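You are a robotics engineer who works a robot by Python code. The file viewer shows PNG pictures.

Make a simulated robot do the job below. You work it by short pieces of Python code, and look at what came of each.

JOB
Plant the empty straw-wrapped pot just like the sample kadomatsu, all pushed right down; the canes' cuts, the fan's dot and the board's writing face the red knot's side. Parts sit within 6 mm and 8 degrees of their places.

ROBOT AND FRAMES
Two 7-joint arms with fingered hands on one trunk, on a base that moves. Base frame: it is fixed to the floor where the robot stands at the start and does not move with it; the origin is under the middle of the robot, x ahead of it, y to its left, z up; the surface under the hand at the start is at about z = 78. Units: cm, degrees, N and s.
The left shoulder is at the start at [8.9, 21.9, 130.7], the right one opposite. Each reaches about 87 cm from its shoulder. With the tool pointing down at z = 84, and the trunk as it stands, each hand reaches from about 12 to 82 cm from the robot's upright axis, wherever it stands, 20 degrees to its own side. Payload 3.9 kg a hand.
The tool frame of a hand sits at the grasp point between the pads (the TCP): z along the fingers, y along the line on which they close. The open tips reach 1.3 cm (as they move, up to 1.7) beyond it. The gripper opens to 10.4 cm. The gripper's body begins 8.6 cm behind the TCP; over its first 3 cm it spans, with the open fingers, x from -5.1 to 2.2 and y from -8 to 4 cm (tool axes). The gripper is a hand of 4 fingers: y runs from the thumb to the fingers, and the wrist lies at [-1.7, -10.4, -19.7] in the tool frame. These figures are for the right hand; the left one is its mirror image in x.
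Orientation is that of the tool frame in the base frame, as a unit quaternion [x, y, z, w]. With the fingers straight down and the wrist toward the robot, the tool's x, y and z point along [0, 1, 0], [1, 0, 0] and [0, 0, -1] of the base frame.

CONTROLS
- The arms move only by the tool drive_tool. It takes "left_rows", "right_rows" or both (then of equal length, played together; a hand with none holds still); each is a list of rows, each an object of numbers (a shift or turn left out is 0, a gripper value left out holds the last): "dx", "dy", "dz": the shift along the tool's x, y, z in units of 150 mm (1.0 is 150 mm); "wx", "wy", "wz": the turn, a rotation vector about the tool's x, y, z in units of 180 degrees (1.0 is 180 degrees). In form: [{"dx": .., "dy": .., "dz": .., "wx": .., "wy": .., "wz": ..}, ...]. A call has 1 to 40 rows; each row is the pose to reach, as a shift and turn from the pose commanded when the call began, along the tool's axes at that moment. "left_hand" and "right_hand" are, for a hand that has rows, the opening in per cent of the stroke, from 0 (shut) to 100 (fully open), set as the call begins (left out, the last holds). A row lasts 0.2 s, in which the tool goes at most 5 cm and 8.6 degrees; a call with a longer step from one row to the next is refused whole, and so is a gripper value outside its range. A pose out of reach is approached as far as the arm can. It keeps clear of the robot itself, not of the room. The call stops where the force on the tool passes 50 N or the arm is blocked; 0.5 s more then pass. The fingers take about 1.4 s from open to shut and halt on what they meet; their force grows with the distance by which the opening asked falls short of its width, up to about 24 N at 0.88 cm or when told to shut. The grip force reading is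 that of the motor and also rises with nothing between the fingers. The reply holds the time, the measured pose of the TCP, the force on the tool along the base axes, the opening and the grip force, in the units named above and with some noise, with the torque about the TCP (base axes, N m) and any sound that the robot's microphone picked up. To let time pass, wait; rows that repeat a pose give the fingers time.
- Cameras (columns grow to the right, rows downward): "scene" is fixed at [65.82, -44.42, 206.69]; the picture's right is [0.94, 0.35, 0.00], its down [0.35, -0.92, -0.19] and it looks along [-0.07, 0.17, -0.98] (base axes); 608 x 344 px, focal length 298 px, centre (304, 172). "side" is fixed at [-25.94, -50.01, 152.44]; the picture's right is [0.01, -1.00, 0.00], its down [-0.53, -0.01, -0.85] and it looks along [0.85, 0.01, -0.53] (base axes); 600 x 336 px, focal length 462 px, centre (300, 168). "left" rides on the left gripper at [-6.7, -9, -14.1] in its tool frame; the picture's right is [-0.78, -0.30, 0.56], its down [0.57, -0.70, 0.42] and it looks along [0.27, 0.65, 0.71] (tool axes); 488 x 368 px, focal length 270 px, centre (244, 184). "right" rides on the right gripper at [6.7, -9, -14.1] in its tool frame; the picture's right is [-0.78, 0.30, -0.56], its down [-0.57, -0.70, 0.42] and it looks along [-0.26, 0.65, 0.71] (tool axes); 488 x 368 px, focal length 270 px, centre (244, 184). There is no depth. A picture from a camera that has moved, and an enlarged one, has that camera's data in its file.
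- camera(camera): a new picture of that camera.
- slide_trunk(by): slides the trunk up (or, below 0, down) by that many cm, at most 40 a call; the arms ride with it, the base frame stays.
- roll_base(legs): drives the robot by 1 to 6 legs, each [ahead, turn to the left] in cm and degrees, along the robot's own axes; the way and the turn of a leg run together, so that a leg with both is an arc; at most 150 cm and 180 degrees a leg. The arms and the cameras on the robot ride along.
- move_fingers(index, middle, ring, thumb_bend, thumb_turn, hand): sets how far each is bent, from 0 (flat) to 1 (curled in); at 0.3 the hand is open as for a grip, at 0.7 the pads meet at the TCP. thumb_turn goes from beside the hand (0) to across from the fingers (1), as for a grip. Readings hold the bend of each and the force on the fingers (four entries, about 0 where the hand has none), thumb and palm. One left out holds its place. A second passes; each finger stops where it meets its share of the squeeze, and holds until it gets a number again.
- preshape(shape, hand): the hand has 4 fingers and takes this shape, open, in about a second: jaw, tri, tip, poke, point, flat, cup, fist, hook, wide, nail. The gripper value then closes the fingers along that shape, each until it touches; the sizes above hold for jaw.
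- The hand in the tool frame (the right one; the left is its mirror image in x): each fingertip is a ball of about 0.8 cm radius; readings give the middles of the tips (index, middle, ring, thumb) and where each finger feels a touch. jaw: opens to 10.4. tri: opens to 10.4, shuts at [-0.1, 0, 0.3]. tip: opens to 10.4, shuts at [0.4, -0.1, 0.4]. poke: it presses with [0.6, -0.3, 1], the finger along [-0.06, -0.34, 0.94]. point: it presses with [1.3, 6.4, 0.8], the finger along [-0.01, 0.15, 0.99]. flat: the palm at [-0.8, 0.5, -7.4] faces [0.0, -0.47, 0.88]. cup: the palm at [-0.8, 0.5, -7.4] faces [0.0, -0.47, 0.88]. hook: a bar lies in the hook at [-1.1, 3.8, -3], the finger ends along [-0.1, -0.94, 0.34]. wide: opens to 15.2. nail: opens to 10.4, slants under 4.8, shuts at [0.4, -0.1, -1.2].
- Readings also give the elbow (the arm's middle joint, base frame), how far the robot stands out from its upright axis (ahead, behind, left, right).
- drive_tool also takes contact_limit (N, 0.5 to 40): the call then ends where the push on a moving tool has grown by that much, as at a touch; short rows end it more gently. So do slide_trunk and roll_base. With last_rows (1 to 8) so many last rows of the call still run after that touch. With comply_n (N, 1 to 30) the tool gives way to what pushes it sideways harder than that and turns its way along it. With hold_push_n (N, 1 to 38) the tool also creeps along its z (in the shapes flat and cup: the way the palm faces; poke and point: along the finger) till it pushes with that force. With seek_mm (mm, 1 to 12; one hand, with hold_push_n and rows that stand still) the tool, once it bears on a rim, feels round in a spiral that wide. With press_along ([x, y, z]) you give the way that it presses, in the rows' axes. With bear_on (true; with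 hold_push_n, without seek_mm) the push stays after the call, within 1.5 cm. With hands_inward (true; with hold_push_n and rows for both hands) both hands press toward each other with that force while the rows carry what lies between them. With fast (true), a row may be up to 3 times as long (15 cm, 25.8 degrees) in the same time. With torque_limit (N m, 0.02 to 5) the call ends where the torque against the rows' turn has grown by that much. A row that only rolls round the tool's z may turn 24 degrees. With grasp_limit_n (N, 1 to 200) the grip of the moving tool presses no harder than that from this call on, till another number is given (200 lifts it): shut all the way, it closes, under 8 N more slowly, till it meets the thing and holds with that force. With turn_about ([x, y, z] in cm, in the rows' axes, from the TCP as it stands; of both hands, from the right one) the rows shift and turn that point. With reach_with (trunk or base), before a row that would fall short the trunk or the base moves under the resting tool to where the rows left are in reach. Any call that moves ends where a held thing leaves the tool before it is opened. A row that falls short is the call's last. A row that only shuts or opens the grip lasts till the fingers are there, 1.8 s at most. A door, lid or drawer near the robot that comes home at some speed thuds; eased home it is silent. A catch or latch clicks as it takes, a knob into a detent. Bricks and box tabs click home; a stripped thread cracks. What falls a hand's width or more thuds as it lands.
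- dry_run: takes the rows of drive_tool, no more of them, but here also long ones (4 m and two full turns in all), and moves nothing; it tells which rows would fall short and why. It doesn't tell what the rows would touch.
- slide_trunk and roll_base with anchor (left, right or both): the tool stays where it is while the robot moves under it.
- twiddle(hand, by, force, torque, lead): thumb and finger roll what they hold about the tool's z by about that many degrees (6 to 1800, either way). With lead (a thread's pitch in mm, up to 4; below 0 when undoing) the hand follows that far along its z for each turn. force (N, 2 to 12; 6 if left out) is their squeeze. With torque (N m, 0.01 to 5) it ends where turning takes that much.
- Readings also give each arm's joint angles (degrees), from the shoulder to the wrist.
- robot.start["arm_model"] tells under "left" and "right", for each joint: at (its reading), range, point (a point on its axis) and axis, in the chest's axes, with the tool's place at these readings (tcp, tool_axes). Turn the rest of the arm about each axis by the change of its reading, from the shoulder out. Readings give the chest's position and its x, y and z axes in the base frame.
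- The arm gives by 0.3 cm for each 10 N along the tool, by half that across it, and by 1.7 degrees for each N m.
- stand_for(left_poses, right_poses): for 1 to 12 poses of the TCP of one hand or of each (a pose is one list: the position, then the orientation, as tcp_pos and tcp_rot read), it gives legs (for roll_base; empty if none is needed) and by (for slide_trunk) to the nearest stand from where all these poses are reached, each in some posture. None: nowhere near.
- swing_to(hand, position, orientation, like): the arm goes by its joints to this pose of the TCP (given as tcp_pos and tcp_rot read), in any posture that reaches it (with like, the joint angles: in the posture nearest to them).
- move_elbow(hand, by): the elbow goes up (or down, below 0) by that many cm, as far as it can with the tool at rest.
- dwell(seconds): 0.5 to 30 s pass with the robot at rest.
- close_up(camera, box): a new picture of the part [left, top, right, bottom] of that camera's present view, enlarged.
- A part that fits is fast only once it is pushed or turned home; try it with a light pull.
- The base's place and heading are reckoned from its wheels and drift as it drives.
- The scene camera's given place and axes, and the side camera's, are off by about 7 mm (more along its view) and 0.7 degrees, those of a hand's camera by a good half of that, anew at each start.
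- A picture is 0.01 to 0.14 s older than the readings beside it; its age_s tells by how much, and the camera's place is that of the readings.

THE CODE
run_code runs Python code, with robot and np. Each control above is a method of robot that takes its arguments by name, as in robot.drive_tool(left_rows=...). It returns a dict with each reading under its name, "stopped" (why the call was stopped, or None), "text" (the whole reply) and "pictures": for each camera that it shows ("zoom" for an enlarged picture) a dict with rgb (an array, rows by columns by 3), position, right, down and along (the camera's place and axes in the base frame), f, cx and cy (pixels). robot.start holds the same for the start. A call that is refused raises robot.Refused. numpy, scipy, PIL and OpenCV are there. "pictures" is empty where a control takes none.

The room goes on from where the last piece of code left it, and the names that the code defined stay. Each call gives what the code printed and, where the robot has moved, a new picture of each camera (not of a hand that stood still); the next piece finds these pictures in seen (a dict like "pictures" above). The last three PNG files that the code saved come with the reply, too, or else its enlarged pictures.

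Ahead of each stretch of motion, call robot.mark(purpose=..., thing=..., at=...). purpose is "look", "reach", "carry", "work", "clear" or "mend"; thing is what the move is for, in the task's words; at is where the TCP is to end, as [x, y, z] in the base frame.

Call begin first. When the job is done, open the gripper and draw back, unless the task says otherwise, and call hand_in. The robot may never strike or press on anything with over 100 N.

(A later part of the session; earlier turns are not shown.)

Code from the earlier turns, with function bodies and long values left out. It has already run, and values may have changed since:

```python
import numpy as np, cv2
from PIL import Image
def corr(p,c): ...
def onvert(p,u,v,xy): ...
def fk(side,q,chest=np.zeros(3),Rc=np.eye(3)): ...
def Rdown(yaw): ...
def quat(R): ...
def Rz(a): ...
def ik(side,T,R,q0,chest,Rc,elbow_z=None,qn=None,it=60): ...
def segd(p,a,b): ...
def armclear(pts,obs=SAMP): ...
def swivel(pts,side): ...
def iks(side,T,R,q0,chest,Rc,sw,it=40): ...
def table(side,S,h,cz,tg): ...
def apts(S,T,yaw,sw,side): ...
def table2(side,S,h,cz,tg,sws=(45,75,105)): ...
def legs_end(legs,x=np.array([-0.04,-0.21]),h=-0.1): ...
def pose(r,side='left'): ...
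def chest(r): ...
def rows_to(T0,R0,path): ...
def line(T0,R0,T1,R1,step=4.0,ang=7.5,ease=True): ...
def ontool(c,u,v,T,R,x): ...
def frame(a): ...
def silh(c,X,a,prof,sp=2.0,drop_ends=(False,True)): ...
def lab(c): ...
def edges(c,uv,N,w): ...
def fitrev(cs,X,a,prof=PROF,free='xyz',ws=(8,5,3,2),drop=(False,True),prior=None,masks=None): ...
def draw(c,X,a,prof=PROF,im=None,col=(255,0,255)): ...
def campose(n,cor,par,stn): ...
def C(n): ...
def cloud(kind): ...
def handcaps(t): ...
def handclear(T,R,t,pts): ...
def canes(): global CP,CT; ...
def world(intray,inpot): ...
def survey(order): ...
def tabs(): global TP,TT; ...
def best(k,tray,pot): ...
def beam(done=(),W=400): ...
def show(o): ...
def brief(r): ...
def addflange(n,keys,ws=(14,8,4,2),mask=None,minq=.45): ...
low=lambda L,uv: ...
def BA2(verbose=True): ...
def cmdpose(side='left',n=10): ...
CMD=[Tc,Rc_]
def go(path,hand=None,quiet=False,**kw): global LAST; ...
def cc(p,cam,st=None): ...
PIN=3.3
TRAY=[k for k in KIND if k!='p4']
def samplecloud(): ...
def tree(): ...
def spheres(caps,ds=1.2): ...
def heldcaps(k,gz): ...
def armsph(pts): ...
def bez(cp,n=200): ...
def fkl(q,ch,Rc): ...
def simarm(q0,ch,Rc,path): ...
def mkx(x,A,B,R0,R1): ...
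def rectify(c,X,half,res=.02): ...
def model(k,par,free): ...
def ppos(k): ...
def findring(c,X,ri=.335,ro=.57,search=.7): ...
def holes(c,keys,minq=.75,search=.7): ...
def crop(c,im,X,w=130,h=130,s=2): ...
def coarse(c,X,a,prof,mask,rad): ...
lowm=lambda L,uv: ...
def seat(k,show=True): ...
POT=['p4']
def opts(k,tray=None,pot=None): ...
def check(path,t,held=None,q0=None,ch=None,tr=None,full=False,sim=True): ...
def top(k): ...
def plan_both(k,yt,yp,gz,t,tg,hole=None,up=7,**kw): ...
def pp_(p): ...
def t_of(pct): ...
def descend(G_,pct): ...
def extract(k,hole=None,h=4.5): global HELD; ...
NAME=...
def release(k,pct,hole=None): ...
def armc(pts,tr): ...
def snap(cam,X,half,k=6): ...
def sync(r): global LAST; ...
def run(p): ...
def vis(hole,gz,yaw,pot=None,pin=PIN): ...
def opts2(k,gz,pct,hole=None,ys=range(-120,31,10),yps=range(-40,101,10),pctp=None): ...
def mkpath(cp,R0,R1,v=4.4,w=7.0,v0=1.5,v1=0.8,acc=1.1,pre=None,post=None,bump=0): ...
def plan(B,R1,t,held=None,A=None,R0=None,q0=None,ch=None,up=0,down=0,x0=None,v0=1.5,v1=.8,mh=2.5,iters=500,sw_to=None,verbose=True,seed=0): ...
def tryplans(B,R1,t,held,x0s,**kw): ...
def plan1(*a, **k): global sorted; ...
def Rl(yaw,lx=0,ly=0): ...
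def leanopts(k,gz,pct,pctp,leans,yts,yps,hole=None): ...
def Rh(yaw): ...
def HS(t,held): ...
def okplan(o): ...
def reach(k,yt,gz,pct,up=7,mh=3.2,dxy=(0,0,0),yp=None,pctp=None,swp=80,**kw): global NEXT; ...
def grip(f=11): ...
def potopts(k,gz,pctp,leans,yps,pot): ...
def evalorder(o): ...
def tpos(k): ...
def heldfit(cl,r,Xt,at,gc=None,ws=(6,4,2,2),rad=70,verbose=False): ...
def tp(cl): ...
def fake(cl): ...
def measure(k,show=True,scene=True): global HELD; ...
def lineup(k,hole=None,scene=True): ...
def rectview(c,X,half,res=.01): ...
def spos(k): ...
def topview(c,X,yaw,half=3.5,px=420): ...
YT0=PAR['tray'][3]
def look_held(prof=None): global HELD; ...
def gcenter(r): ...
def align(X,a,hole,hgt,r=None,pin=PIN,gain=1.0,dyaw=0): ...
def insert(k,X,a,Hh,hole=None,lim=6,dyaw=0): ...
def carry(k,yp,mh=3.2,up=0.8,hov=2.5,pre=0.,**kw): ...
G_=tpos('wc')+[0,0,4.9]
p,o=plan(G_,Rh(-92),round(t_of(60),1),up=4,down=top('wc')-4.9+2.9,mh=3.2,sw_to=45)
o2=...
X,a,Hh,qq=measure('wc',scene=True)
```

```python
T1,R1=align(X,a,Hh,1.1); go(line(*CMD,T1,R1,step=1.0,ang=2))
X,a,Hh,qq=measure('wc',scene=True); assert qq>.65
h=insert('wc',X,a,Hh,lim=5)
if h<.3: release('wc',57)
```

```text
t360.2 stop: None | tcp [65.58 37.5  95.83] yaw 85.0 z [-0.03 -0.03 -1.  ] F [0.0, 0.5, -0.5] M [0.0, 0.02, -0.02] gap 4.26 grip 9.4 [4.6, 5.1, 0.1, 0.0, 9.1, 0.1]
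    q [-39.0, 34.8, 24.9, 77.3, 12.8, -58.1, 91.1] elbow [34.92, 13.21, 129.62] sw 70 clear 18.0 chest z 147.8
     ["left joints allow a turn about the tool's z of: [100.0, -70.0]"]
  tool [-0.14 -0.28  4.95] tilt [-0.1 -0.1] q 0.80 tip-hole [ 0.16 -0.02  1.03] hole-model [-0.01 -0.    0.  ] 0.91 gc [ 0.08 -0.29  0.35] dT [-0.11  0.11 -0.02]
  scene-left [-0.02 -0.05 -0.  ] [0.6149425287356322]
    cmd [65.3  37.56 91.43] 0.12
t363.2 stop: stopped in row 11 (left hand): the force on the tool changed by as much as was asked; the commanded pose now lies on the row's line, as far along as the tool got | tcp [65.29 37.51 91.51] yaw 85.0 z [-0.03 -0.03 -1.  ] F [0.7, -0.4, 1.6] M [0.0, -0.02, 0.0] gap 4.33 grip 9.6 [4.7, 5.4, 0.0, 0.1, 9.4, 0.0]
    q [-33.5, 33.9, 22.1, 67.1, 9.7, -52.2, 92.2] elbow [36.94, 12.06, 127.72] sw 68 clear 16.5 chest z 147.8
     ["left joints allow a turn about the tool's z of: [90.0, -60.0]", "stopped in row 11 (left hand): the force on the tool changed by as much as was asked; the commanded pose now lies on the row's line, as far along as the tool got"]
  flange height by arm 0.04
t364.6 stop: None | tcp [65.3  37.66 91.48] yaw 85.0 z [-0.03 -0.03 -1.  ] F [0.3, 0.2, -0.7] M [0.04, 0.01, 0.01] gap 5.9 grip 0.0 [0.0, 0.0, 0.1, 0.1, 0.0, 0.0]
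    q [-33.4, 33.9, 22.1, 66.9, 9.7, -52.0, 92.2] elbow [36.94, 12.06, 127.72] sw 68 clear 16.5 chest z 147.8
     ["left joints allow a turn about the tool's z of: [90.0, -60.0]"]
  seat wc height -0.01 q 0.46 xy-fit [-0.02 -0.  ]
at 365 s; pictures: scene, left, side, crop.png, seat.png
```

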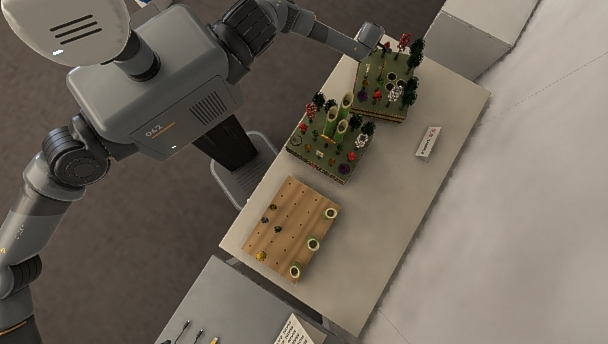

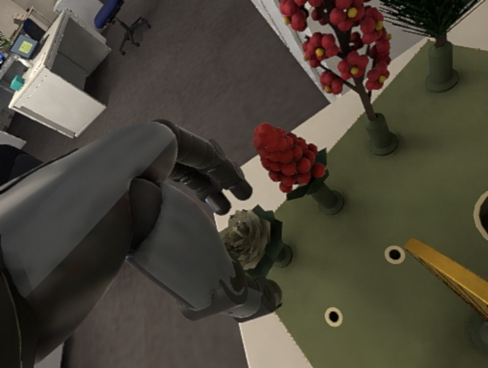

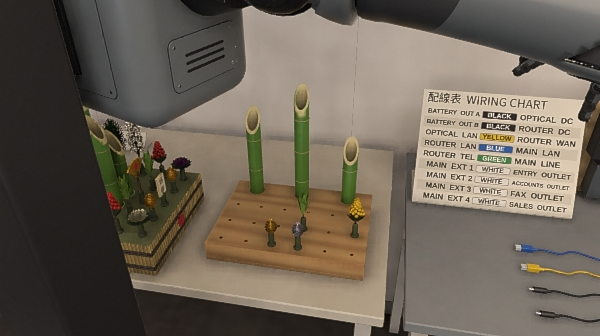

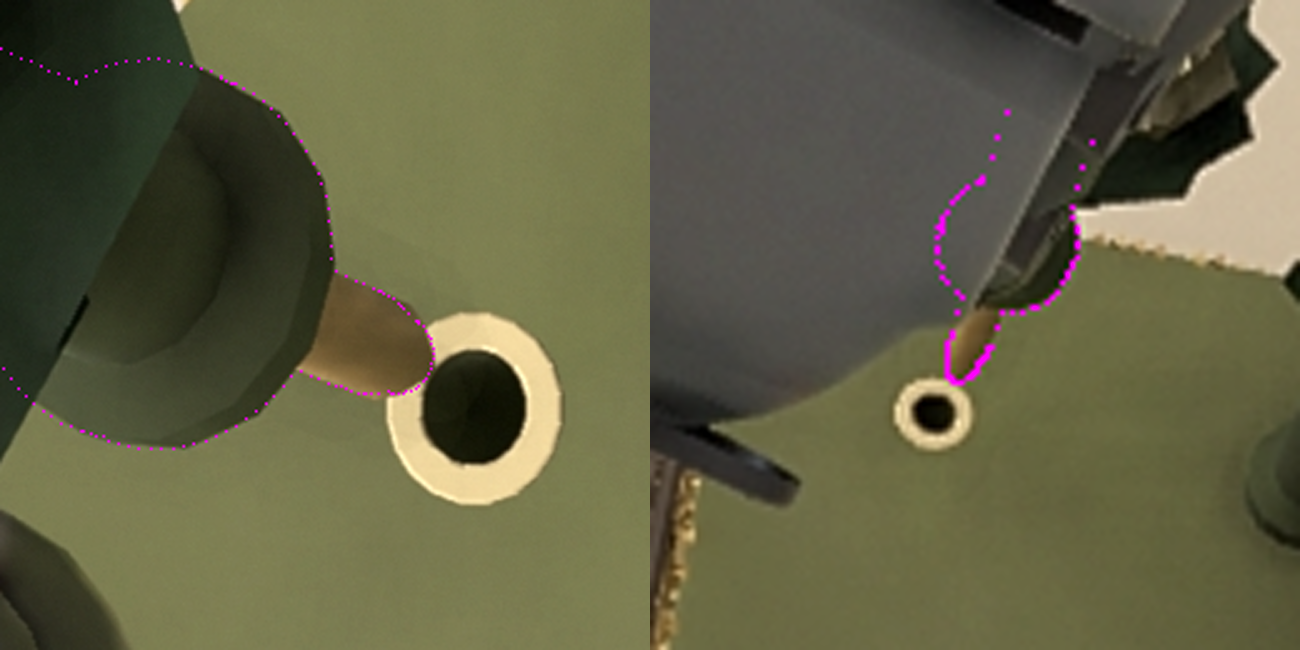

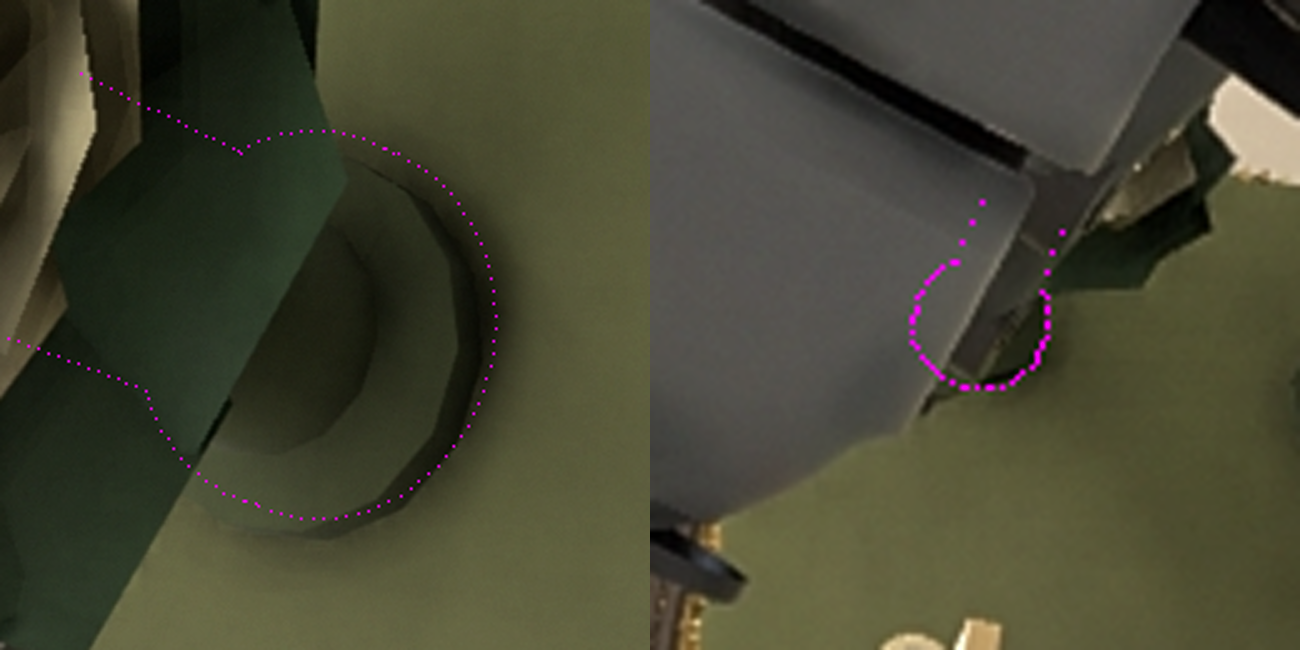

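```python
opts2('g1',5.4,40,ys=range(-100,31,10),yps=range(-60,131,10),pctp=38)
POT.append('g1'); opts2('l1',8.3,43,ys=range(-100,31,10),yps=range(-60,131,10),pctp=40); POT.remove('g1')
print(tpos('g1'),ppos('g1'),tpos('l1'),ppos('l1'))
k='g1'
cr=snap('right',[tpos(k),tpos(k)+[0,0,7]],30); cs_=snap('side',[tpos(k),tpos(k)+[0,0,7]],22);csn=snap('scene',[tpos(k),tpos(k)+[0,0,7]],16)
Image.fromarray(np.hstack([topview(csn,tpos(k)+[0,0,5],YT0,half=4.5,px=450),crop(cr,draw(cr,tpos(k),[0,0,1]),tpos(k)+[0,0,4],225,225,1),crop(cs_,draw(cs_,tpos(k),[0,0,1]),tpos(k)+[0,0,4],225,225,1)])).save('tv.png')
```

```text
g1 tray -100:0.4 -90:0.6 -80:0.5 -70:0.7 -60:1.0 -50:1.5 -40:2.0 -30:2.5 -20:2.7 -10:2.9 0:3.3 10:3.4 20:2.9 30:2.4
g1 pot  -60:-0.3/v2.2 -50:-0.3/v2.5 -40:0.1/v2.9 -30:0.5/v3.0 -20:0.6/v3.0 -10:1.1/v3.2 0:1.4/v3.5 10:1.3/v3.1 20:1.4/v2.6 30:0.9/v2.0 40:0.5/v1.4 50:0.1/v0.7 60:-0.3/v0.2 70:-0.5/v0.3 80:-0.6/v0.9 90:-0.5/v1.5 100:-0.3/v2.1 110:-0.3/v1.4 120:-0.5/v1.1 130:-0.3/v0.9
l1 tray -100:4.6 -90:5.0 -80:4.5 -70:4.0 -60:3.6 -50:3.1 -40:2.7 -30:2.4 -20:2.2 -10:2.1 0:2.2 10:2.4 20:2.7 30:3.1
l1 pot  -60:-0.7/v2.5 -50:-0.6/v2.1 -40:-0.0/v1.9 -30:0.5/v1.8 -20:1.0/v1.8 -10:1.2/v2.0 0:0.9/v2.2 10:0.9/v1.8 20:1.1/v1.5 30:0.7/v1.1 40:0.5/v0.7 50:0.6/v0.3 60:0.6/v0.0 70:0.0/v0.1 80:-0.3/v0.4 90:-0.7/v0.8 100:-0.9/v1.2 110:-0.8/v1.6 120:-0.2/v1.9 130:0.3/v2.2
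[ 52.91 -41.28  82.85] [66.33 31.7  86.53] [ 58.34 -48.26  82.85] [71.84 32.72 86.53]
at 365 s; pictures: tv.png
```

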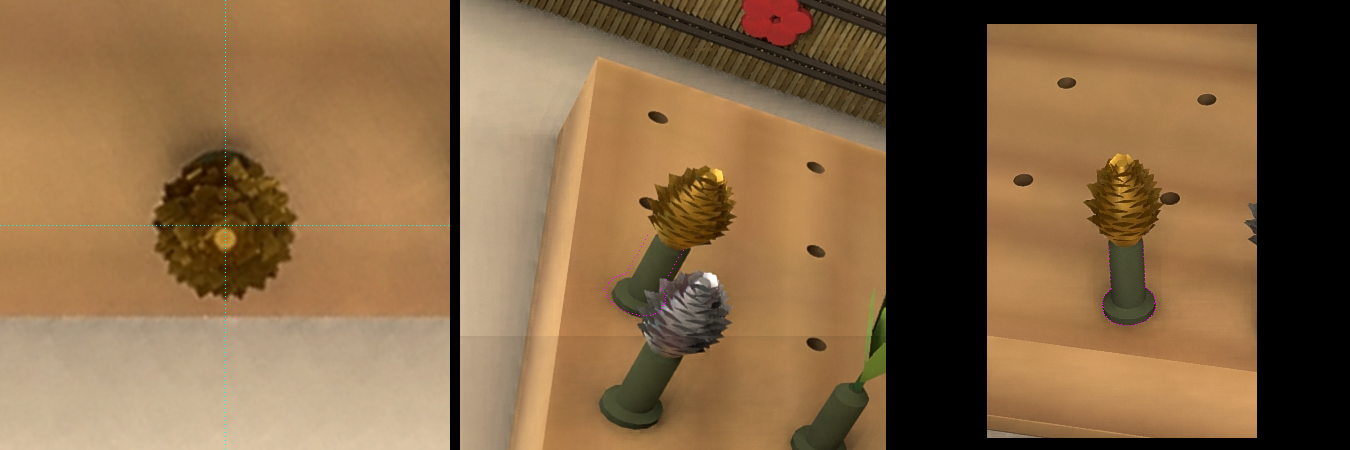

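```python
G_=reach('g1',-20,5.4,40,up=4,sw_to=42,yp=5,pctp=30,swp=80)
descend(G_,40); grip(10); extract('g1')
```

```text
plan cost 37.5 n=28 hand 1.1 viol 0.0 arm 6.3 err 0.00 sw 23 sv 0.47 dq 10 margins [ 21.  45.  67.   8. 136.  15.  69.] q [  7.  22. -80.  87. -28. -71. 103.] x [ -2.  16.  70.  13. 122. 106. -27. 123.   5.]
(65,38,93) (65,37,97) (66,34,100) (67,31,102) (69,28,105) (70,24,107) (71,20,109) (73,16,110) (74,13,112) (75,8,113) (76,4,114) (77,0,115) (77,-4,116) (77,-9,116) (77,-13,116) (76,-17,116) (75,-22,115) (73,-25,114) (71,-29,113) (68,-32,111) (65,-35,109) (62,-37,107) (59,-39,104) (57,-40,101) (55,-41,98) (53,-41,96) (53,-41,94) (53,-41,93)
plan cost 38.1 n=31 hand 1.5 viol 0.0 arm 5.0 err 0.00 sw 74 sv 0.20 dq 8 margins [10. 46. 68.  9. 88. 15. 71.] q [-41.  30.  35.  75.  76. -33. -36.] x [ 22.  21.  95. -43. 128.  98.   9. 120.   8.]
(53,-41,90) (53,-41,93) (53,-41,97) (55,-41,101) (57,-41,105) (60,-40,108) (63,-39,111) (66,-37,114) (69,-35,116) (73,-33,117) (75,-30,119) (78,-26,120) (80,-22,120) (81,-18,121) (82,-14,121) (83,-10,121) (83,-6,121) (83,-1,120) (82,3,120) (81,7,119) (80,11,118) (79,15,117) (77,19,116) (75,22,114) (72,25,112) (70,28,109) (68,30,106) (67,31,103) (67,32,101) (66,32,99) (66,32,98)
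t370.6 stop: None | tcp [ 53.01 -41.16  92.77] yaw -19.8 z [-0.  0. -1.] F [0.4, -0.1, 0.2] M [-0.01, -0.01, -0.03] gap 5.87 grip 0.0 [0.0, 0.0, 0.0, 0.1, 0.0, 0.0]
    q [5.2, 23.6, -76.8, 96.9, -27.6, -76.5, 96.7] elbow [48.01, -3.01, 120.42] sw 21 clear 7.9 chest z 147.8
     ["left joints allow a turn about the tool's z of: [260.0, -60.0]"]
t372.9 stop: None | tcp [ 52.99 -41.38  88.05] yaw -19.7 z [ 0.    0.01 -1.  ] F [0.4, 0.1, 0.1] M [-0.04, 0.0, 0.02] gap 4.21 grip 0.0 [0.0, 0.1, 0.0, 0.0, 0.0, 0.0]
    q [6.1, 21.2, -78.4, 86.7, -28.8, -70.6, 101.8] elbow [48.13, -4.37, 120.05] sw 22 clear 8.0 chest z 147.7
     ["left joints allow a turn about the tool's z of: [260.0, -60.0]"]
t375.2 stop: None | tcp [ 52.95 -41.34  88.08] yaw -19.7 z [ 0.  0. -1.] F [-0.1, -0.9, 0.5] M [-0.02, 0.01, -0.01] gap 1.97 grip 8.5 [4.2, 2.7, 0.1, 0.1, 6.7, 0.0]
    q [6.0, 21.3, -78.4, 86.9, -28.9, -70.6, 101.9] elbow [47.97, -4.27, 120.1] sw 21 clear 8.1 chest z 147.7
     ["left joints allow a turn about the tool's z of: [260.0, -60.0]"]
  tips [[-0.89, 1.84, 0.34], [1.16, 1.68, 0.35], [2.93, -0.73, -6.32], [-0.07, -1.87, 0.28]] touch [[-0.62, 1.24, 0.5], [0.75, 1.26, 0.31], None, [0.1, -1.18, 0.41]] (array([0.  , 0.09, 0.32]), np.float64(1.9635847772507724))
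  held0 [ 0.02 -0.06  5.23]
t377.4 stop: None | tcp [ 52.95 -41.18  92.88] yaw -19.8 z [-0.  0. -1.] F [-0.1, -0.2, -0.6] M [0.04, -0.02, 0.03] gap 2.11 grip 9.3 [4.5, 3.3, 0.0, 0.0, 7.6, 0.1]
    q [5.6, 23.9, -77.3, 97.0, -27.4, -76.6, 97.2] elbow [48.28, -3.05, 120.32] sw 21 clear 7.8 chest z 147.8
     ["left joints allow a turn about the tool's z of: [260.0, -60.0]"]
  left-cam tool [ 0.05 -0.22  5.24] [ 0.    0.05 -1.  ] 0.86 gc [-0.02  0.14  0.26]
at 377 s; pictures: scene, left, side, held.png
```

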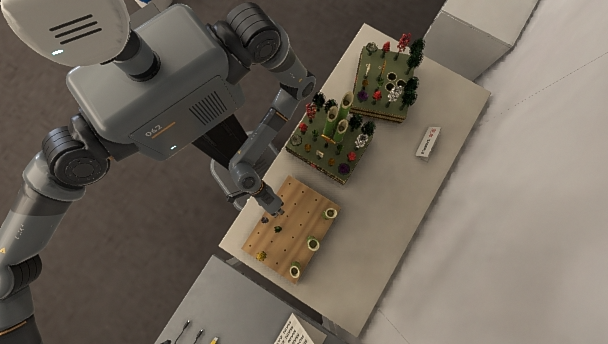

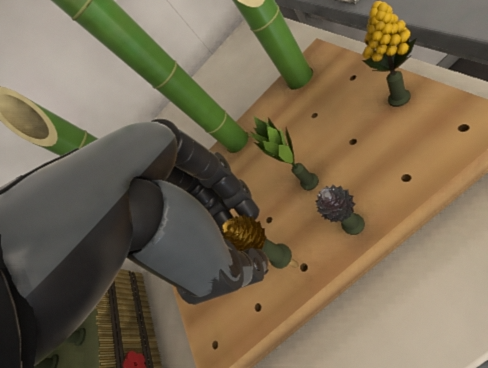

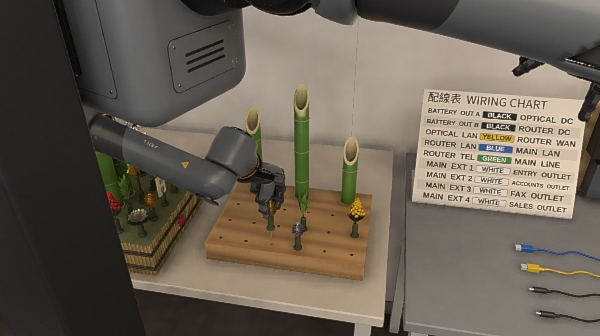

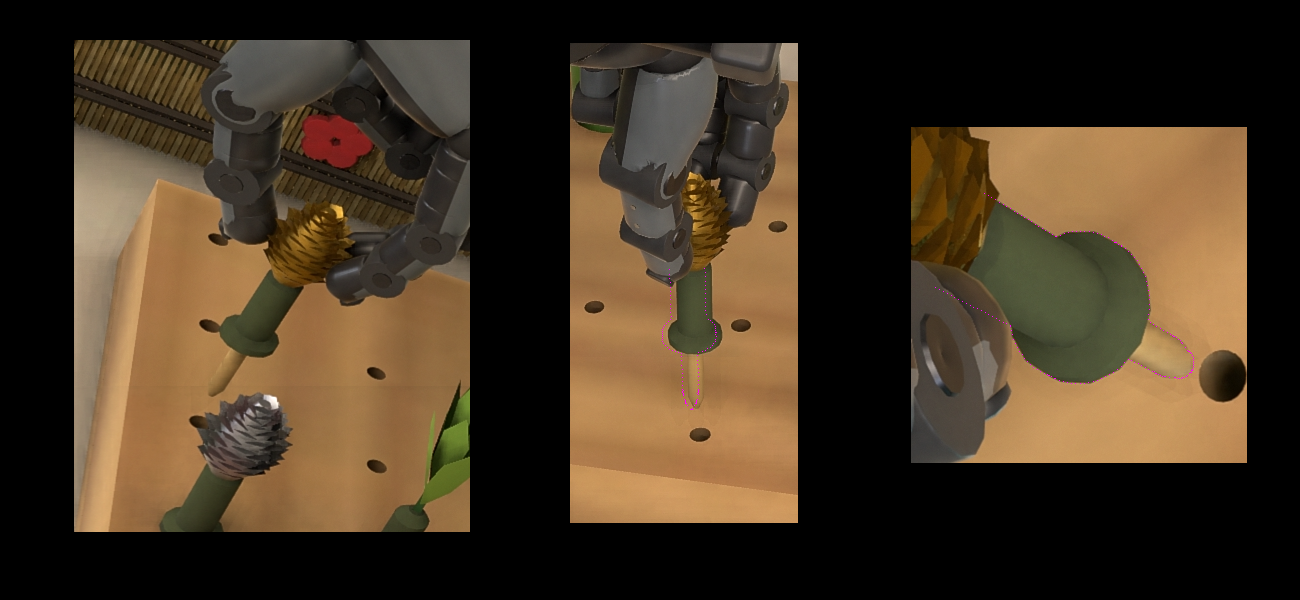

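```python
carry('g1',5,sw_to=80,pre=.6)
X,a,Hh=lineup('g1')
```

```text
plan cost 36.7 n=30 hand 1.5 viol 0.0 arm 5.1 err 0.00 sw 75 sv 0.19 dq 9 margins [11. 48. 70.  8. 86. 19. 76.] q [-41.  30.  36.  75.  78. -32. -38.] x [ 17.  18. 103. -47. 134.  92.  25. 121.   4.]
(53,-41,95) (54,-41,97) (55,-41,101) (58,-41,104) (61,-40,107) (64,-39,110) (67,-37,113) (70,-35,115) (73,-33,117) (76,-29,118) (78,-26,120) (80,-22,121) (82,-18,121) (83,-14,122) (83,-9,122) (83,-5,122) (83,-1,121) (83,4,121) (82,8,120) (81,12,119) (79,16,118) (77,20,116) (75,23,115) (73,26,112) (71,29,110) (69,30,106) (67,31,103) (67,32,101) (66,32,99) (66,32,98)
t383.9 stop: None | tcp [66.34 31.63 97.47] yaw 4.9 z [ 0.02  0.01 -1.  ] F [0.3, -0.3, -0.4] M [0.0, 0.01, -0.01] gap 2.01 grip 9.7 [5.0, 3.7, 0.1, 0.1, 7.5, 0.0]
    q [-44.7, 25.7, 42.5, 86.8, 69.6, -39.4, -30.8] elbow [29.76, 11.73, 129.86] sw 68 clear 22.9 chest z 147.8
     ["left joints allow a turn about the tool's z of: [80.0, -190.0]"]
  tool [ 0.05 -0.16  5.25] tilt [ 0.6 -0.6] q 0.91 tip-hole [0.   0.01 2.45] hole-model [ 0.15 -0.07  0.  ] 0.98 gc [-0.02  0.14  0.26] dT [ 0.22 -0.08  0.05]
t384.7 stop: None | tcp [66.3  31.68 96.13] yaw 4.8 z [ 0.04 -0.01 -1.  ] F [0.7, 1.0, 0.0] M [-0.01, 0.0, 0.03] gap 2.01 grip 9.8 [5.2, 3.7, 0.1, 0.1, 7.4, 0.0]
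    q [-43.3, 25.9, 42.4, 83.6, 72.3, -38.6, -34.4] elbow [30.37, 11.57, 129.43] sw 68 clear 22.4 chest z 147.8
     ["left joints allow a turn about the tool's z of: [70.0, -190.0]"]
  tool [ 0.05 -0.16  5.25] tilt [-0.2 -0. ] q 0.75 tip-hole [0.07 0.04 1.15] hole-model [0.16 0.03 0.  ] 0.95 gc [-0.02  0.14  0.26] dT [0.22 0.09 0.1 ]
  scene-left [-0.05 -0.13 -0.  ] [0.7660818713450293]
at 385 s; pictures: scene, left, side, crop.png
```

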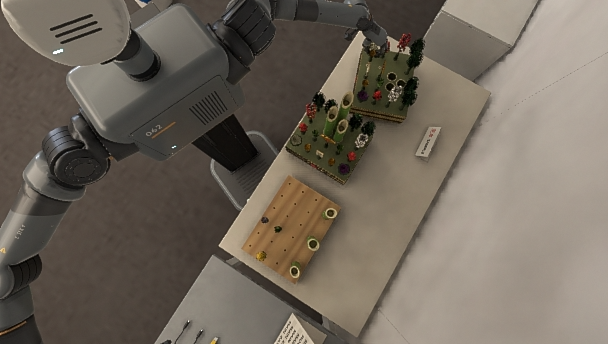

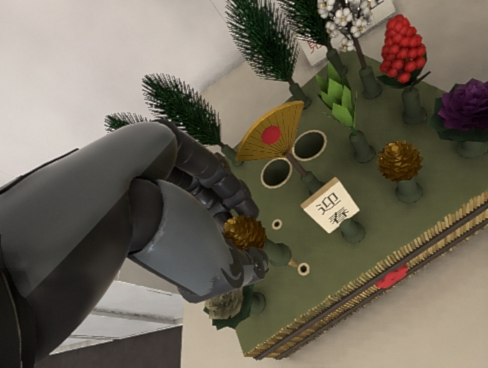

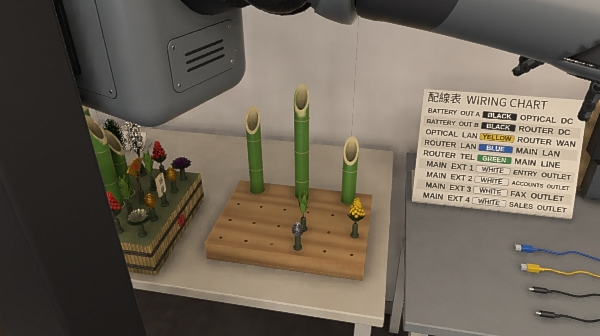

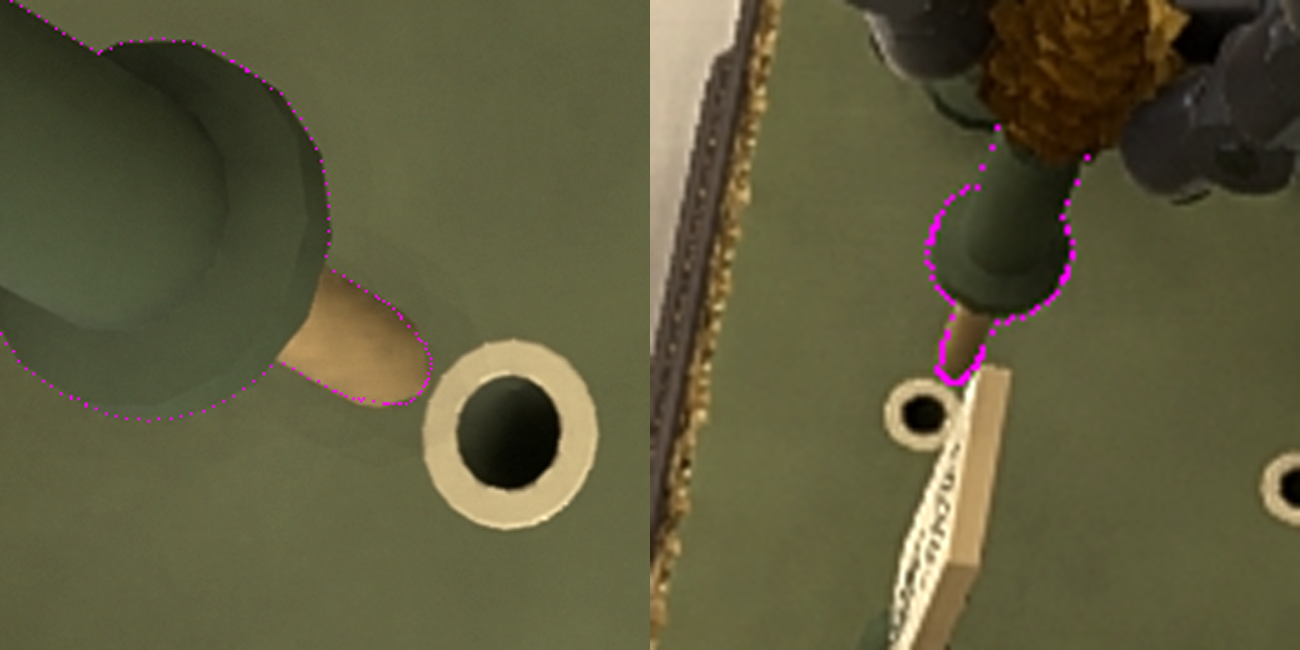

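```python
h=insert('g1',X,a,Hh,lim=5)
if h<.3: release('g1',37)
k='l1'
cr=snap('right',[tpos(k),tpos(k)+[0,0,11]],30); cs_=snap('side',[tpos(k),tpos(k)+[0,0,11]],22);csn=snap('scene',[tpos(k),tpos(k)+[0,0,11]],16)
Image.fromarray(np.hstack([topview(csn,tpos(k)+[0,0,8],YT0,half=4.5,px=450),crop(cr,draw(cr,tpos(k),[0,0,1]),tpos(k)+[0,0,6],225,225,1),crop(cs_,draw(cs_,tpos(k),[0,0,1]),tpos(k)+[0,0,6],225,225,1)])).save('tv.png')
```

```text
cmd [66.26 31.71 91.74] 0.09
t387.7 stop: stopped in row 11 (left hand): the force on the tool changed by as much as was asked; the commanded pose now lies on the row's line, as far along as the tool got | tcp [66.13 31.71 91.75] yaw 4.8 z [ 0.04 -0.   -1.  ] F [0.8, 0.2, 0.4] M [-0.01, 0.0, -0.02] gap 2.11 grip 9.7 [5.7, 4.3, 0.0, 0.1, 8.2, 0.0]
    q [-38.1, 26.4, 41.1, 74.1, 75.8, -36.1, -42.3] elbow [32.6, 10.75, 127.81] sw 67 clear 19.9 chest z 147.8
     ["left joints allow a turn about the tool's z of: [50.0, -170.0]", "stopped in row 11 (left hand): the force on the tool changed by as much as was asked; the commanded pose now lies on the row's line, as far along as the tool got"]
  flange height by arm -0.03
t389.2 stop: None | tcp [66.14 31.69 91.68] yaw 4.8 z [ 0.04 -0.01 -1.  ] F [0.8, -0.7, 0.1] M [0.02, -0.01, 0.01] gap 3.89 grip 0.1 [0.0, 0.0, 0.0, 0.0, 0.1, 0.0]
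    q [-38.1, 26.3, 41.1, 74.1, 75.8, -36.0, -42.4] elbow [32.57, 10.99, 127.79] sw 67 clear 19.8 chest z 147.8
     ["left joints allow a turn about the tool's z of: [50.0, -170.0]"]
  seat g1 height -0.02 q 0.67 xy-fit [-0.01 -0.  ]
at 389 s; pictures: scene, left, side, seat.png, tv.png
```

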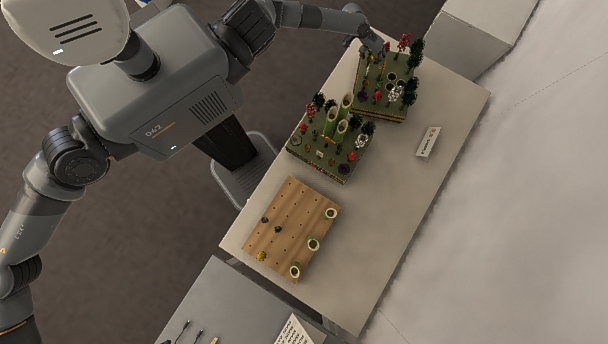

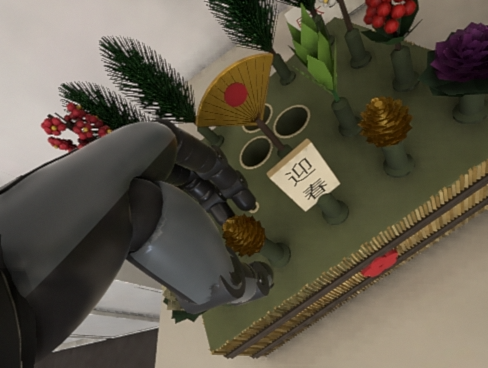

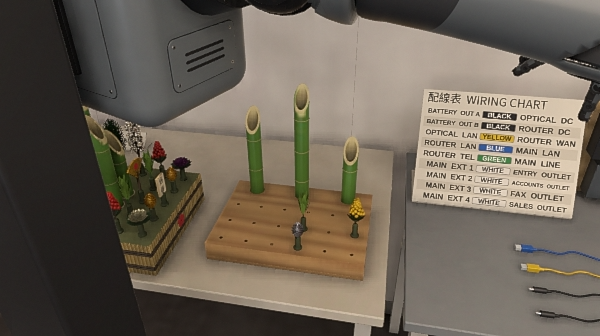

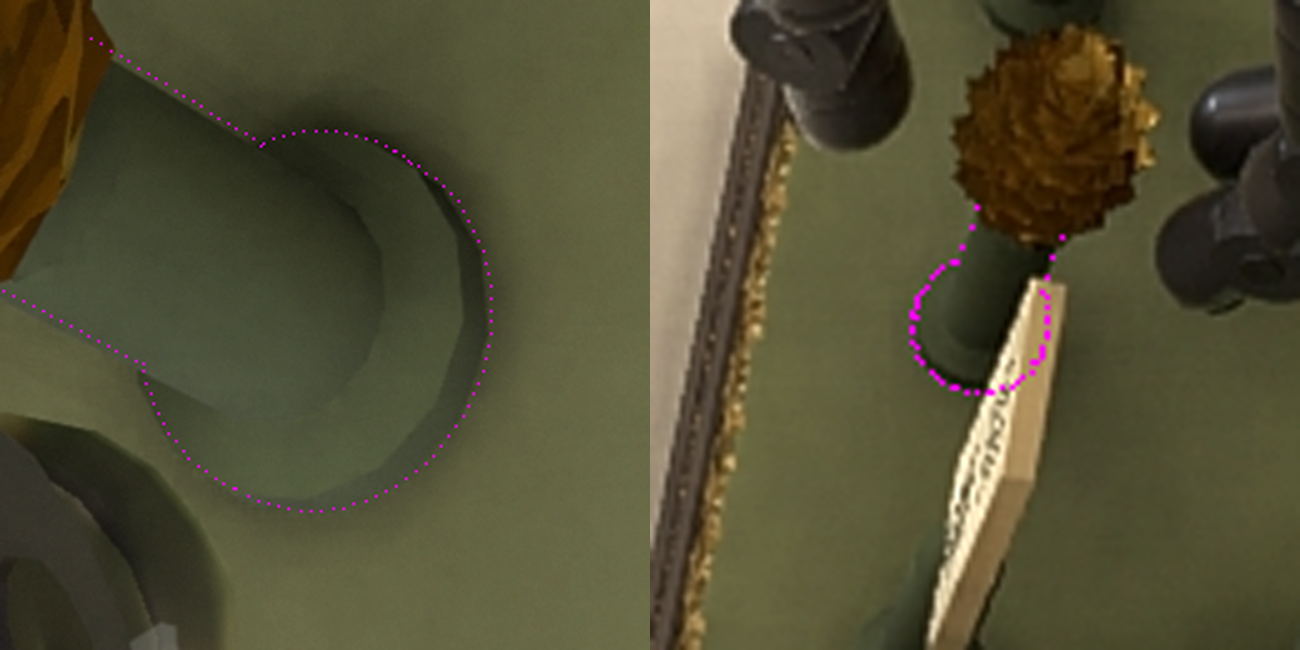

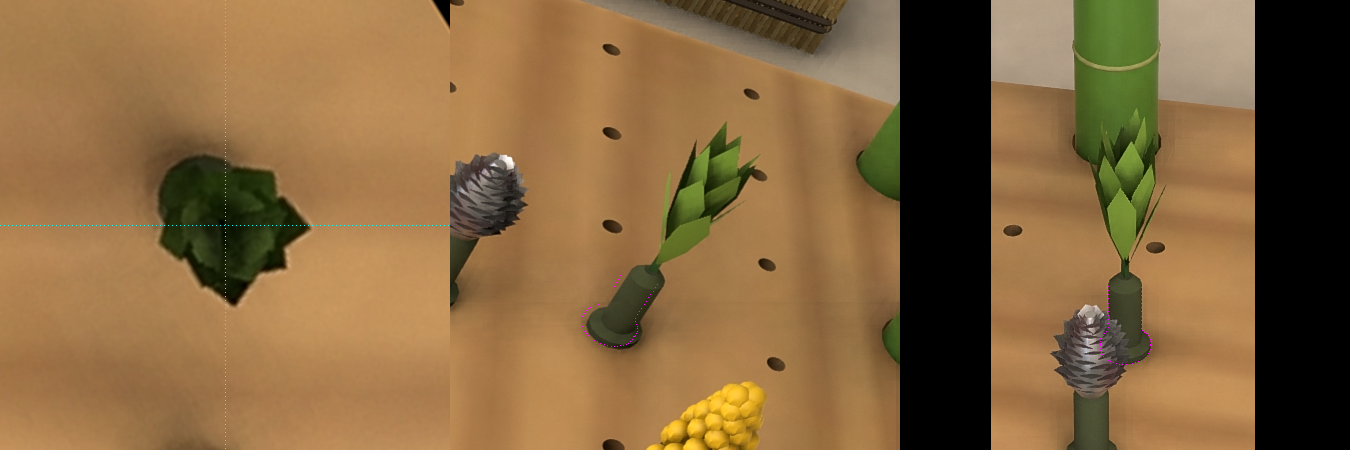

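```python
for gz in (8.3,):
  for lx,ly in [(0,0),(0,-6),(0,6),(0,-10),(0,10)]:
    for y in (-20,-10,0,10,20):
        d={j:min(handclear(ppos('l1')+[0,0,gz+h],Rl(y,lx,ly),t_of(40),world([],[j])) for h in(0,2,5,8)) for j in POT}
        s=sorted(d.items(),key=lambda v:v[1])[:3]
        print(gz,(lx,ly),y,' '.join('%s %.1f'%v for v in s),'fan %.1f'%d['fan'],'vis %.1f'%vis('l1',gz,y))
print(np.linalg.norm(ppos('l1')-ppos('fan')))
```

```text
8.3 (0, 0) -20 fan 1.0 rp 1.6 g1 2.1 fan 1.0 vis 1.8
8.3 (0, 0) -10 rp 1.2 fan 1.4 g1 1.8 fan 1.4 vis 2.0
8.3 (0, 0) 0 rp 0.9 g1 1.6 b1 1.6 fan 1.8 vis 2.2
8.3 (0, 0) 10 rp 0.9 g1 1.5 b1 1.5 fan 2.1 vis 1.8
8.3 (0, 0) 20 rp 1.1 b1 1.5 g1 1.6 fan 2.3 vis 1.5
8.3 (0, -6) -20 rp 0.6 fan 0.9 b1 1.8 fan 0.9 vis 1.8
8.3 (0, -6) -10 rp 0.5 fan 1.3 b1 1.4 fan 1.3 vis 2.0
8.3 (0, -6) 0 rp 0.4 b1 1.1 g1 1.6 fan 1.7 vis 2.2
8.3 (0, -6) 10 rp 0.6 b1 1.1 g1 1.5 fan 2.1 vis 1.8
8.3 (0, -6) 20 rp 0.8 b1 1.0 g1 1.6 fan 2.3 vis 1.5
8.3 (0, 6) -20 fan 0.9 rp 2.0 g1 2.1 fan 0.9 vis 1.8
8.3 (0, 6) -10 fan 1.4 rp 1.6 g1 1.8 fan 1.4 vis 2.0
8.3 (0, 6) 0 rp 1.3 g1 1.6 fan 1.8 fan 1.8 vis 2.2
8.3 (0, 6) 10 rp 1.2 g1 1.5 b1 2.0 fan 2.2 vis 1.8
8.3 (0, 6) 20 rp 1.4 g1 1.6 b1 1.9 fan 2.3 vis 1.5
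8.3 (0, -10) -20 rp 0.0 fan 0.9 b1 1.6 fan 0.9 vis 1.8
8.3 (0, -10) -10 rp -0.1 b1 1.2 fan 1.3 fan 1.3 vis 2.0
8.3 (0, -10) 0 rp 0.0 b1 0.8 g1 1.6 fan 1.7 vis 2.2
8.3 (0, -10) 10 rp 0.4 b1 0.8 g1 1.5 fan 2.1 vis 1.8
8.3 (0, -10) 20 rp 0.7 b1 0.7 g1 1.6 fan 2.2 vis 1.5
8.3 (0, 10) -20 fan 0.7 g1 2.1 rp 2.3 fan 0.7 vis 1.8
8.3 (0, 10) -10 fan 1.3 g1 1.8 rp 1.8 fan 1.3 vis 2.0
8.3 (0, 10) 0 rp 1.5 g1 1.6 fan 1.8 fan 1.8 vis 2.2
8.3 (0, 10) 10 rp 1.4 g1 1.5 fan 2.2 fan 2.2 vis 1.8
8.3 (0, 10) 20 rp 1.5 g1 1.6 fan 2.2 fan 2.2 vis 1.5
5.602152632163196
at 389 s; pictures: none, as the robot has not moved
```

```python
G_=reach('l1',-45,8.3,43,up=6,sw_to=42,yp=-7,pctp=30,swp=80)
descend(G_,43); grip(10); extract('l1')
```

```text
plan cost 37.7 n=30 hand 0.5 viol 0.0 arm 4.5 err 0.00 sw 32 sv 0.40 dq 9 margins [ 12.  44.  76.   8.  90.  34. 100.] q [ 13.  21. -71.  86. -17. -54.  72.] x [ 16.  23.  87. -14. 131. 101. -20. 124.  -5.]
(66,32,94) (66,32,97) (67,31,101) (68,29,105) (69,26,108) (70,23,111) (72,20,113) (74,16,115) (75,13,117) (77,9,118) (78,5,120) (80,1,121) (81,-3,122) (82,-7,123) (82,-12,123) (82,-16,123) (81,-20,123) (80,-25,122) (78,-28,121) (76,-32,120) (73,-35,118) (71,-38,117) (68,-41,114) (65,-43,112) (63,-45,109) (60,-47,106) (59,-48,103) (59,-48,100) (58,-48,98) (58,-48,97)
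plan cost 39.1 n=30 hand 0.7 viol 0.0 arm 4.6 err 0.00 sw 76 sv 0.21 dq 10 margins [ 14.  45.  76.   4.  75.  34. 102.] q [-36.  42.  35.  65.  89. -41. -52.] x [ 23.  17.  84. -37. 124. 101.  30. 118.   0.]
(58,-48,93) (58,-48,96) (59,-48,100) (60,-47,105) (61,-46,108) (64,-44,111) (66,-41,114) (68,-38,115) (71,-34,117) (73,-31,118) (75,-27,118) (77,-23,119) (78,-19,119) (80,-15,119) (81,-11,120) (82,-6,120) (83,-2,119) (83,2,119) (84,7,119) (84,11,119) (83,15,118) (82,19,117) (81,23,116) (79,27,114) (77,30,112) (74,32,109) (73,32,106) (72,33,104) (72,33,102) (72,33,101)
t395.7 stop: None | tcp [ 58.33 -48.36  96.75] yaw -44.7 z [ 0.  0. -1.] F [0.2, -1.5, 0.5] M [0.03, -0.02, -0.01] gap 3.9 grip 0.0 [0.1, 0.0, 0.0, 0.0, 0.1, 0.0]
    q [9.6, 21.1, -65.6, 97.7, -15.7, -61.9, 62.9] elbow [50.16, -5.28, 120.38] sw 26 clear 7.0 chest z 148.0
     ["left joints allow a turn about the tool's z of: [80.0, -60.0]"]
t398.4 stop: None | tcp [ 58.28 -48.28  91.2 ] yaw -44.7 z [ 0. -0. -1.] F [-0.1, 0.1, -0.9] M [-0.03, 0.04, 0.0] gap 4.43 grip 0.0 [0.1, 0.0, 0.0, 0.1, 0.0, 0.0]
    q [9.9, 18.6, -67.3, 85.7, -19.4, -53.2, 68.2] elbow [49.5, -6.87, 119.96] sw 26 clear 7.4 chest z 148.0
     ["left joints allow a turn about the tool's z of: [160.0, -50.0]"]
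t400.5 stop: None | tcp [ 58.27 -48.28  91.15] yaw -44.7 z [ 0. -0. -1.] F [0.0, -0.1, 1.1] M [0.06, 0.01, 0.0] gap 2.67 grip 8.5 [2.2, 4.8, 0.0, 0.0, 7.2, 0.0]
    q [9.9, 18.5, -67.3, 85.6, -19.4, -53.1, 68.3] elbow [49.5, -6.87, 119.96] sw 26 clear 7.5 chest z 148.0
     ["left joints allow a turn about the tool's z of: [160.0, -50.0]"]
  tips [[-0.94, 1.99, 0.26], [1.18, 1.86, 0.43], [3.04, -0.67, -6.18], [0.06, -2.31, 0.32]] touch [[-0.51, 1.44, 0.26], [0.78, 1.41, 0.38], None, [-0.06, -1.68, 0.29]] (array([-0.  , -0.06,  0.34]), np.float64(2.252795437714126))
  held0 [0.04 0.01 8.3 ]
t402.7 stop: None | tcp [ 58.3  -48.38  95.78] yaw -44.7 z [ 0. -0. -1.] F [0.5, -0.3, -0.5] M [0.0, 0.02, -0.01] gap 2.63 grip 9.8 [3.1, 5.9, 0.0, 0.0, 8.6, 0.0]
    q [9.4, 20.7, -65.7, 95.4, -16.4, -60.0, 63.7] elbow [49.7, -5.43, 120.54] sw 26 clear 7.2 chest z 148.0
     ["left joints allow a turn about the tool's z of: [70.0, -60.0]"]
  left-cam tool [-0.02 -0.17  8.31] [ 0.01 -0.01 -1.  ] 0.63 gc [ 0.11 -0.09  0.35]
at 403 s; pictures: scene, left, side, held.png
```

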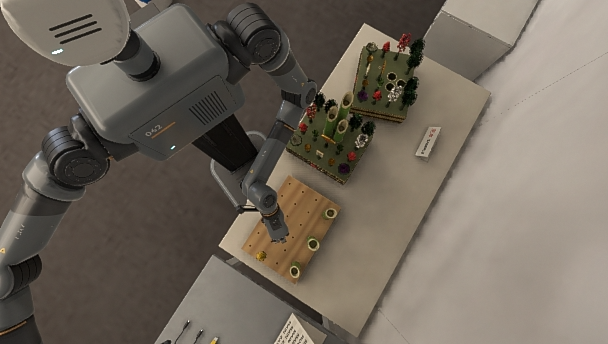

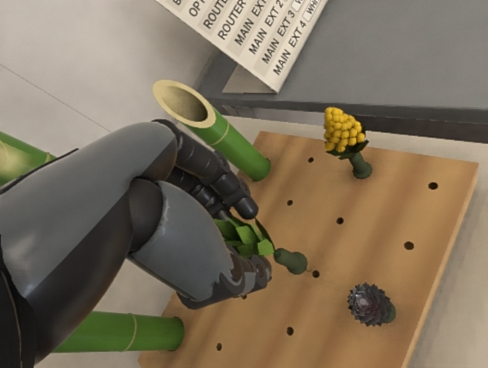

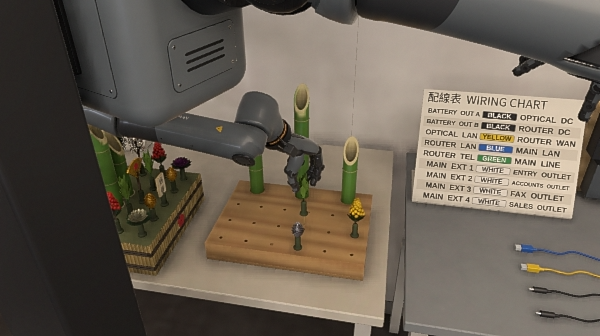

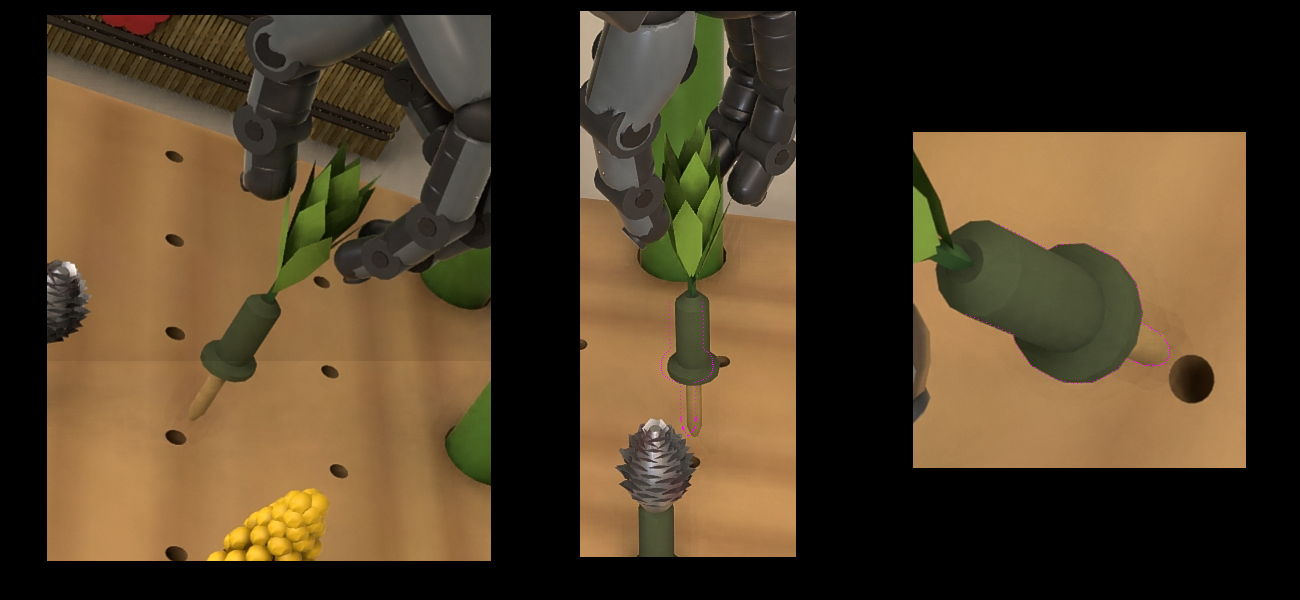

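```python
carry('l1',-7,sw_to=80,pre=0)
X,a,Hh=lineup('l1')
```

```text
plan cost 37.4 n=29 hand 0.6 viol 0.0 arm 4.8 err 0.01 sw 76 sv 0.21 dq 12 margins [ 15.  45.  82.   6.  75.  47. 111.] q [-35.  42.  35.  65.  89. -41. -52.] x [ 15.  14.  93. -30. 143.  95.  33. 112. -22.]
(58,-48,97) (59,-48,100) (60,-47,104) (62,-45,107) (64,-43,110) (67,-41,113) (69,-38,115) (71,-35,117) (73,-31,119) (75,-27,120) (77,-24,121) (79,-20,122) (80,-15,122) (81,-11,122) (82,-7,122) (83,-3,122) (84,2,121) (84,6,121) (84,10,120) (83,15,119) (82,19,117) (81,23,116) (80,26,114) (77,29,112) (75,32,109) (73,32,106) (72,33,104) (72,33,102) (72,33,101)
t408.8 stop: None | tcp [ 72.08  32.62 100.74] yaw -7.1 z [ 0. -0. -1.] F [-0.3, 0.3, -0.2] M [-0.01, -0.03, 0.01] gap 2.4 grip 10.6 [2.9, 7.4, 0.1, 0.0, 8.6, 0.1]
    q [-42.9, 41.6, 39.4, 77.1, 85.8, -44.5, -42.3] elbow [35.47, 16.06, 133.12] sw 77 clear 24.4 chest z 147.9
     ["left joints allow a turn about the tool's z of: [50.0, -180.0]"]
  tool [0.44 0.01 8.31] tilt [-2.1 -2.1] q 0.93 tip-hole [0.48 0.57 2.53] hole-model [0.05 0.01 0.  ] 0.98 gc [-0.05 -0.13  0.32] dT [ 0.11  0.16 -0.07]
t409.7 stop: None | tcp [71.92 32.72 99.24] yaw -7.3 z [-0.04 -0.03 -1.  ] F [-0.1, 0.2, -0.2] M [0.01, -0.01, 0.0] gap 2.4 grip 9.7 [3.0, 7.4, 0.0, 0.0, 8.6, 0.0]
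    q [-40.2, 42.9, 38.3, 72.5, 87.1, -46.9, -43.7] elbow [37.01, 16.02, 132.99] sw 76 clear 23.8 chest z 147.9
     ["left joints allow a turn about the tool's z of: [40.0, -170.0]"]
  tool [0.44 0.01 8.32] tilt [ 0.1 -0.1] q 0.79 tip-hole [-0.17  0.05  1.25] hole-model [0.05 0.02 0.  ] 0.92 gc [-0.05 -0.13  0.32] dT [ 0.07 -0.06  0.16]
  scene-left [-0.01 -0.24 -0.  ] [0.6144578313253012]
at 410 s; pictures: scene, left, side, crop.png
```

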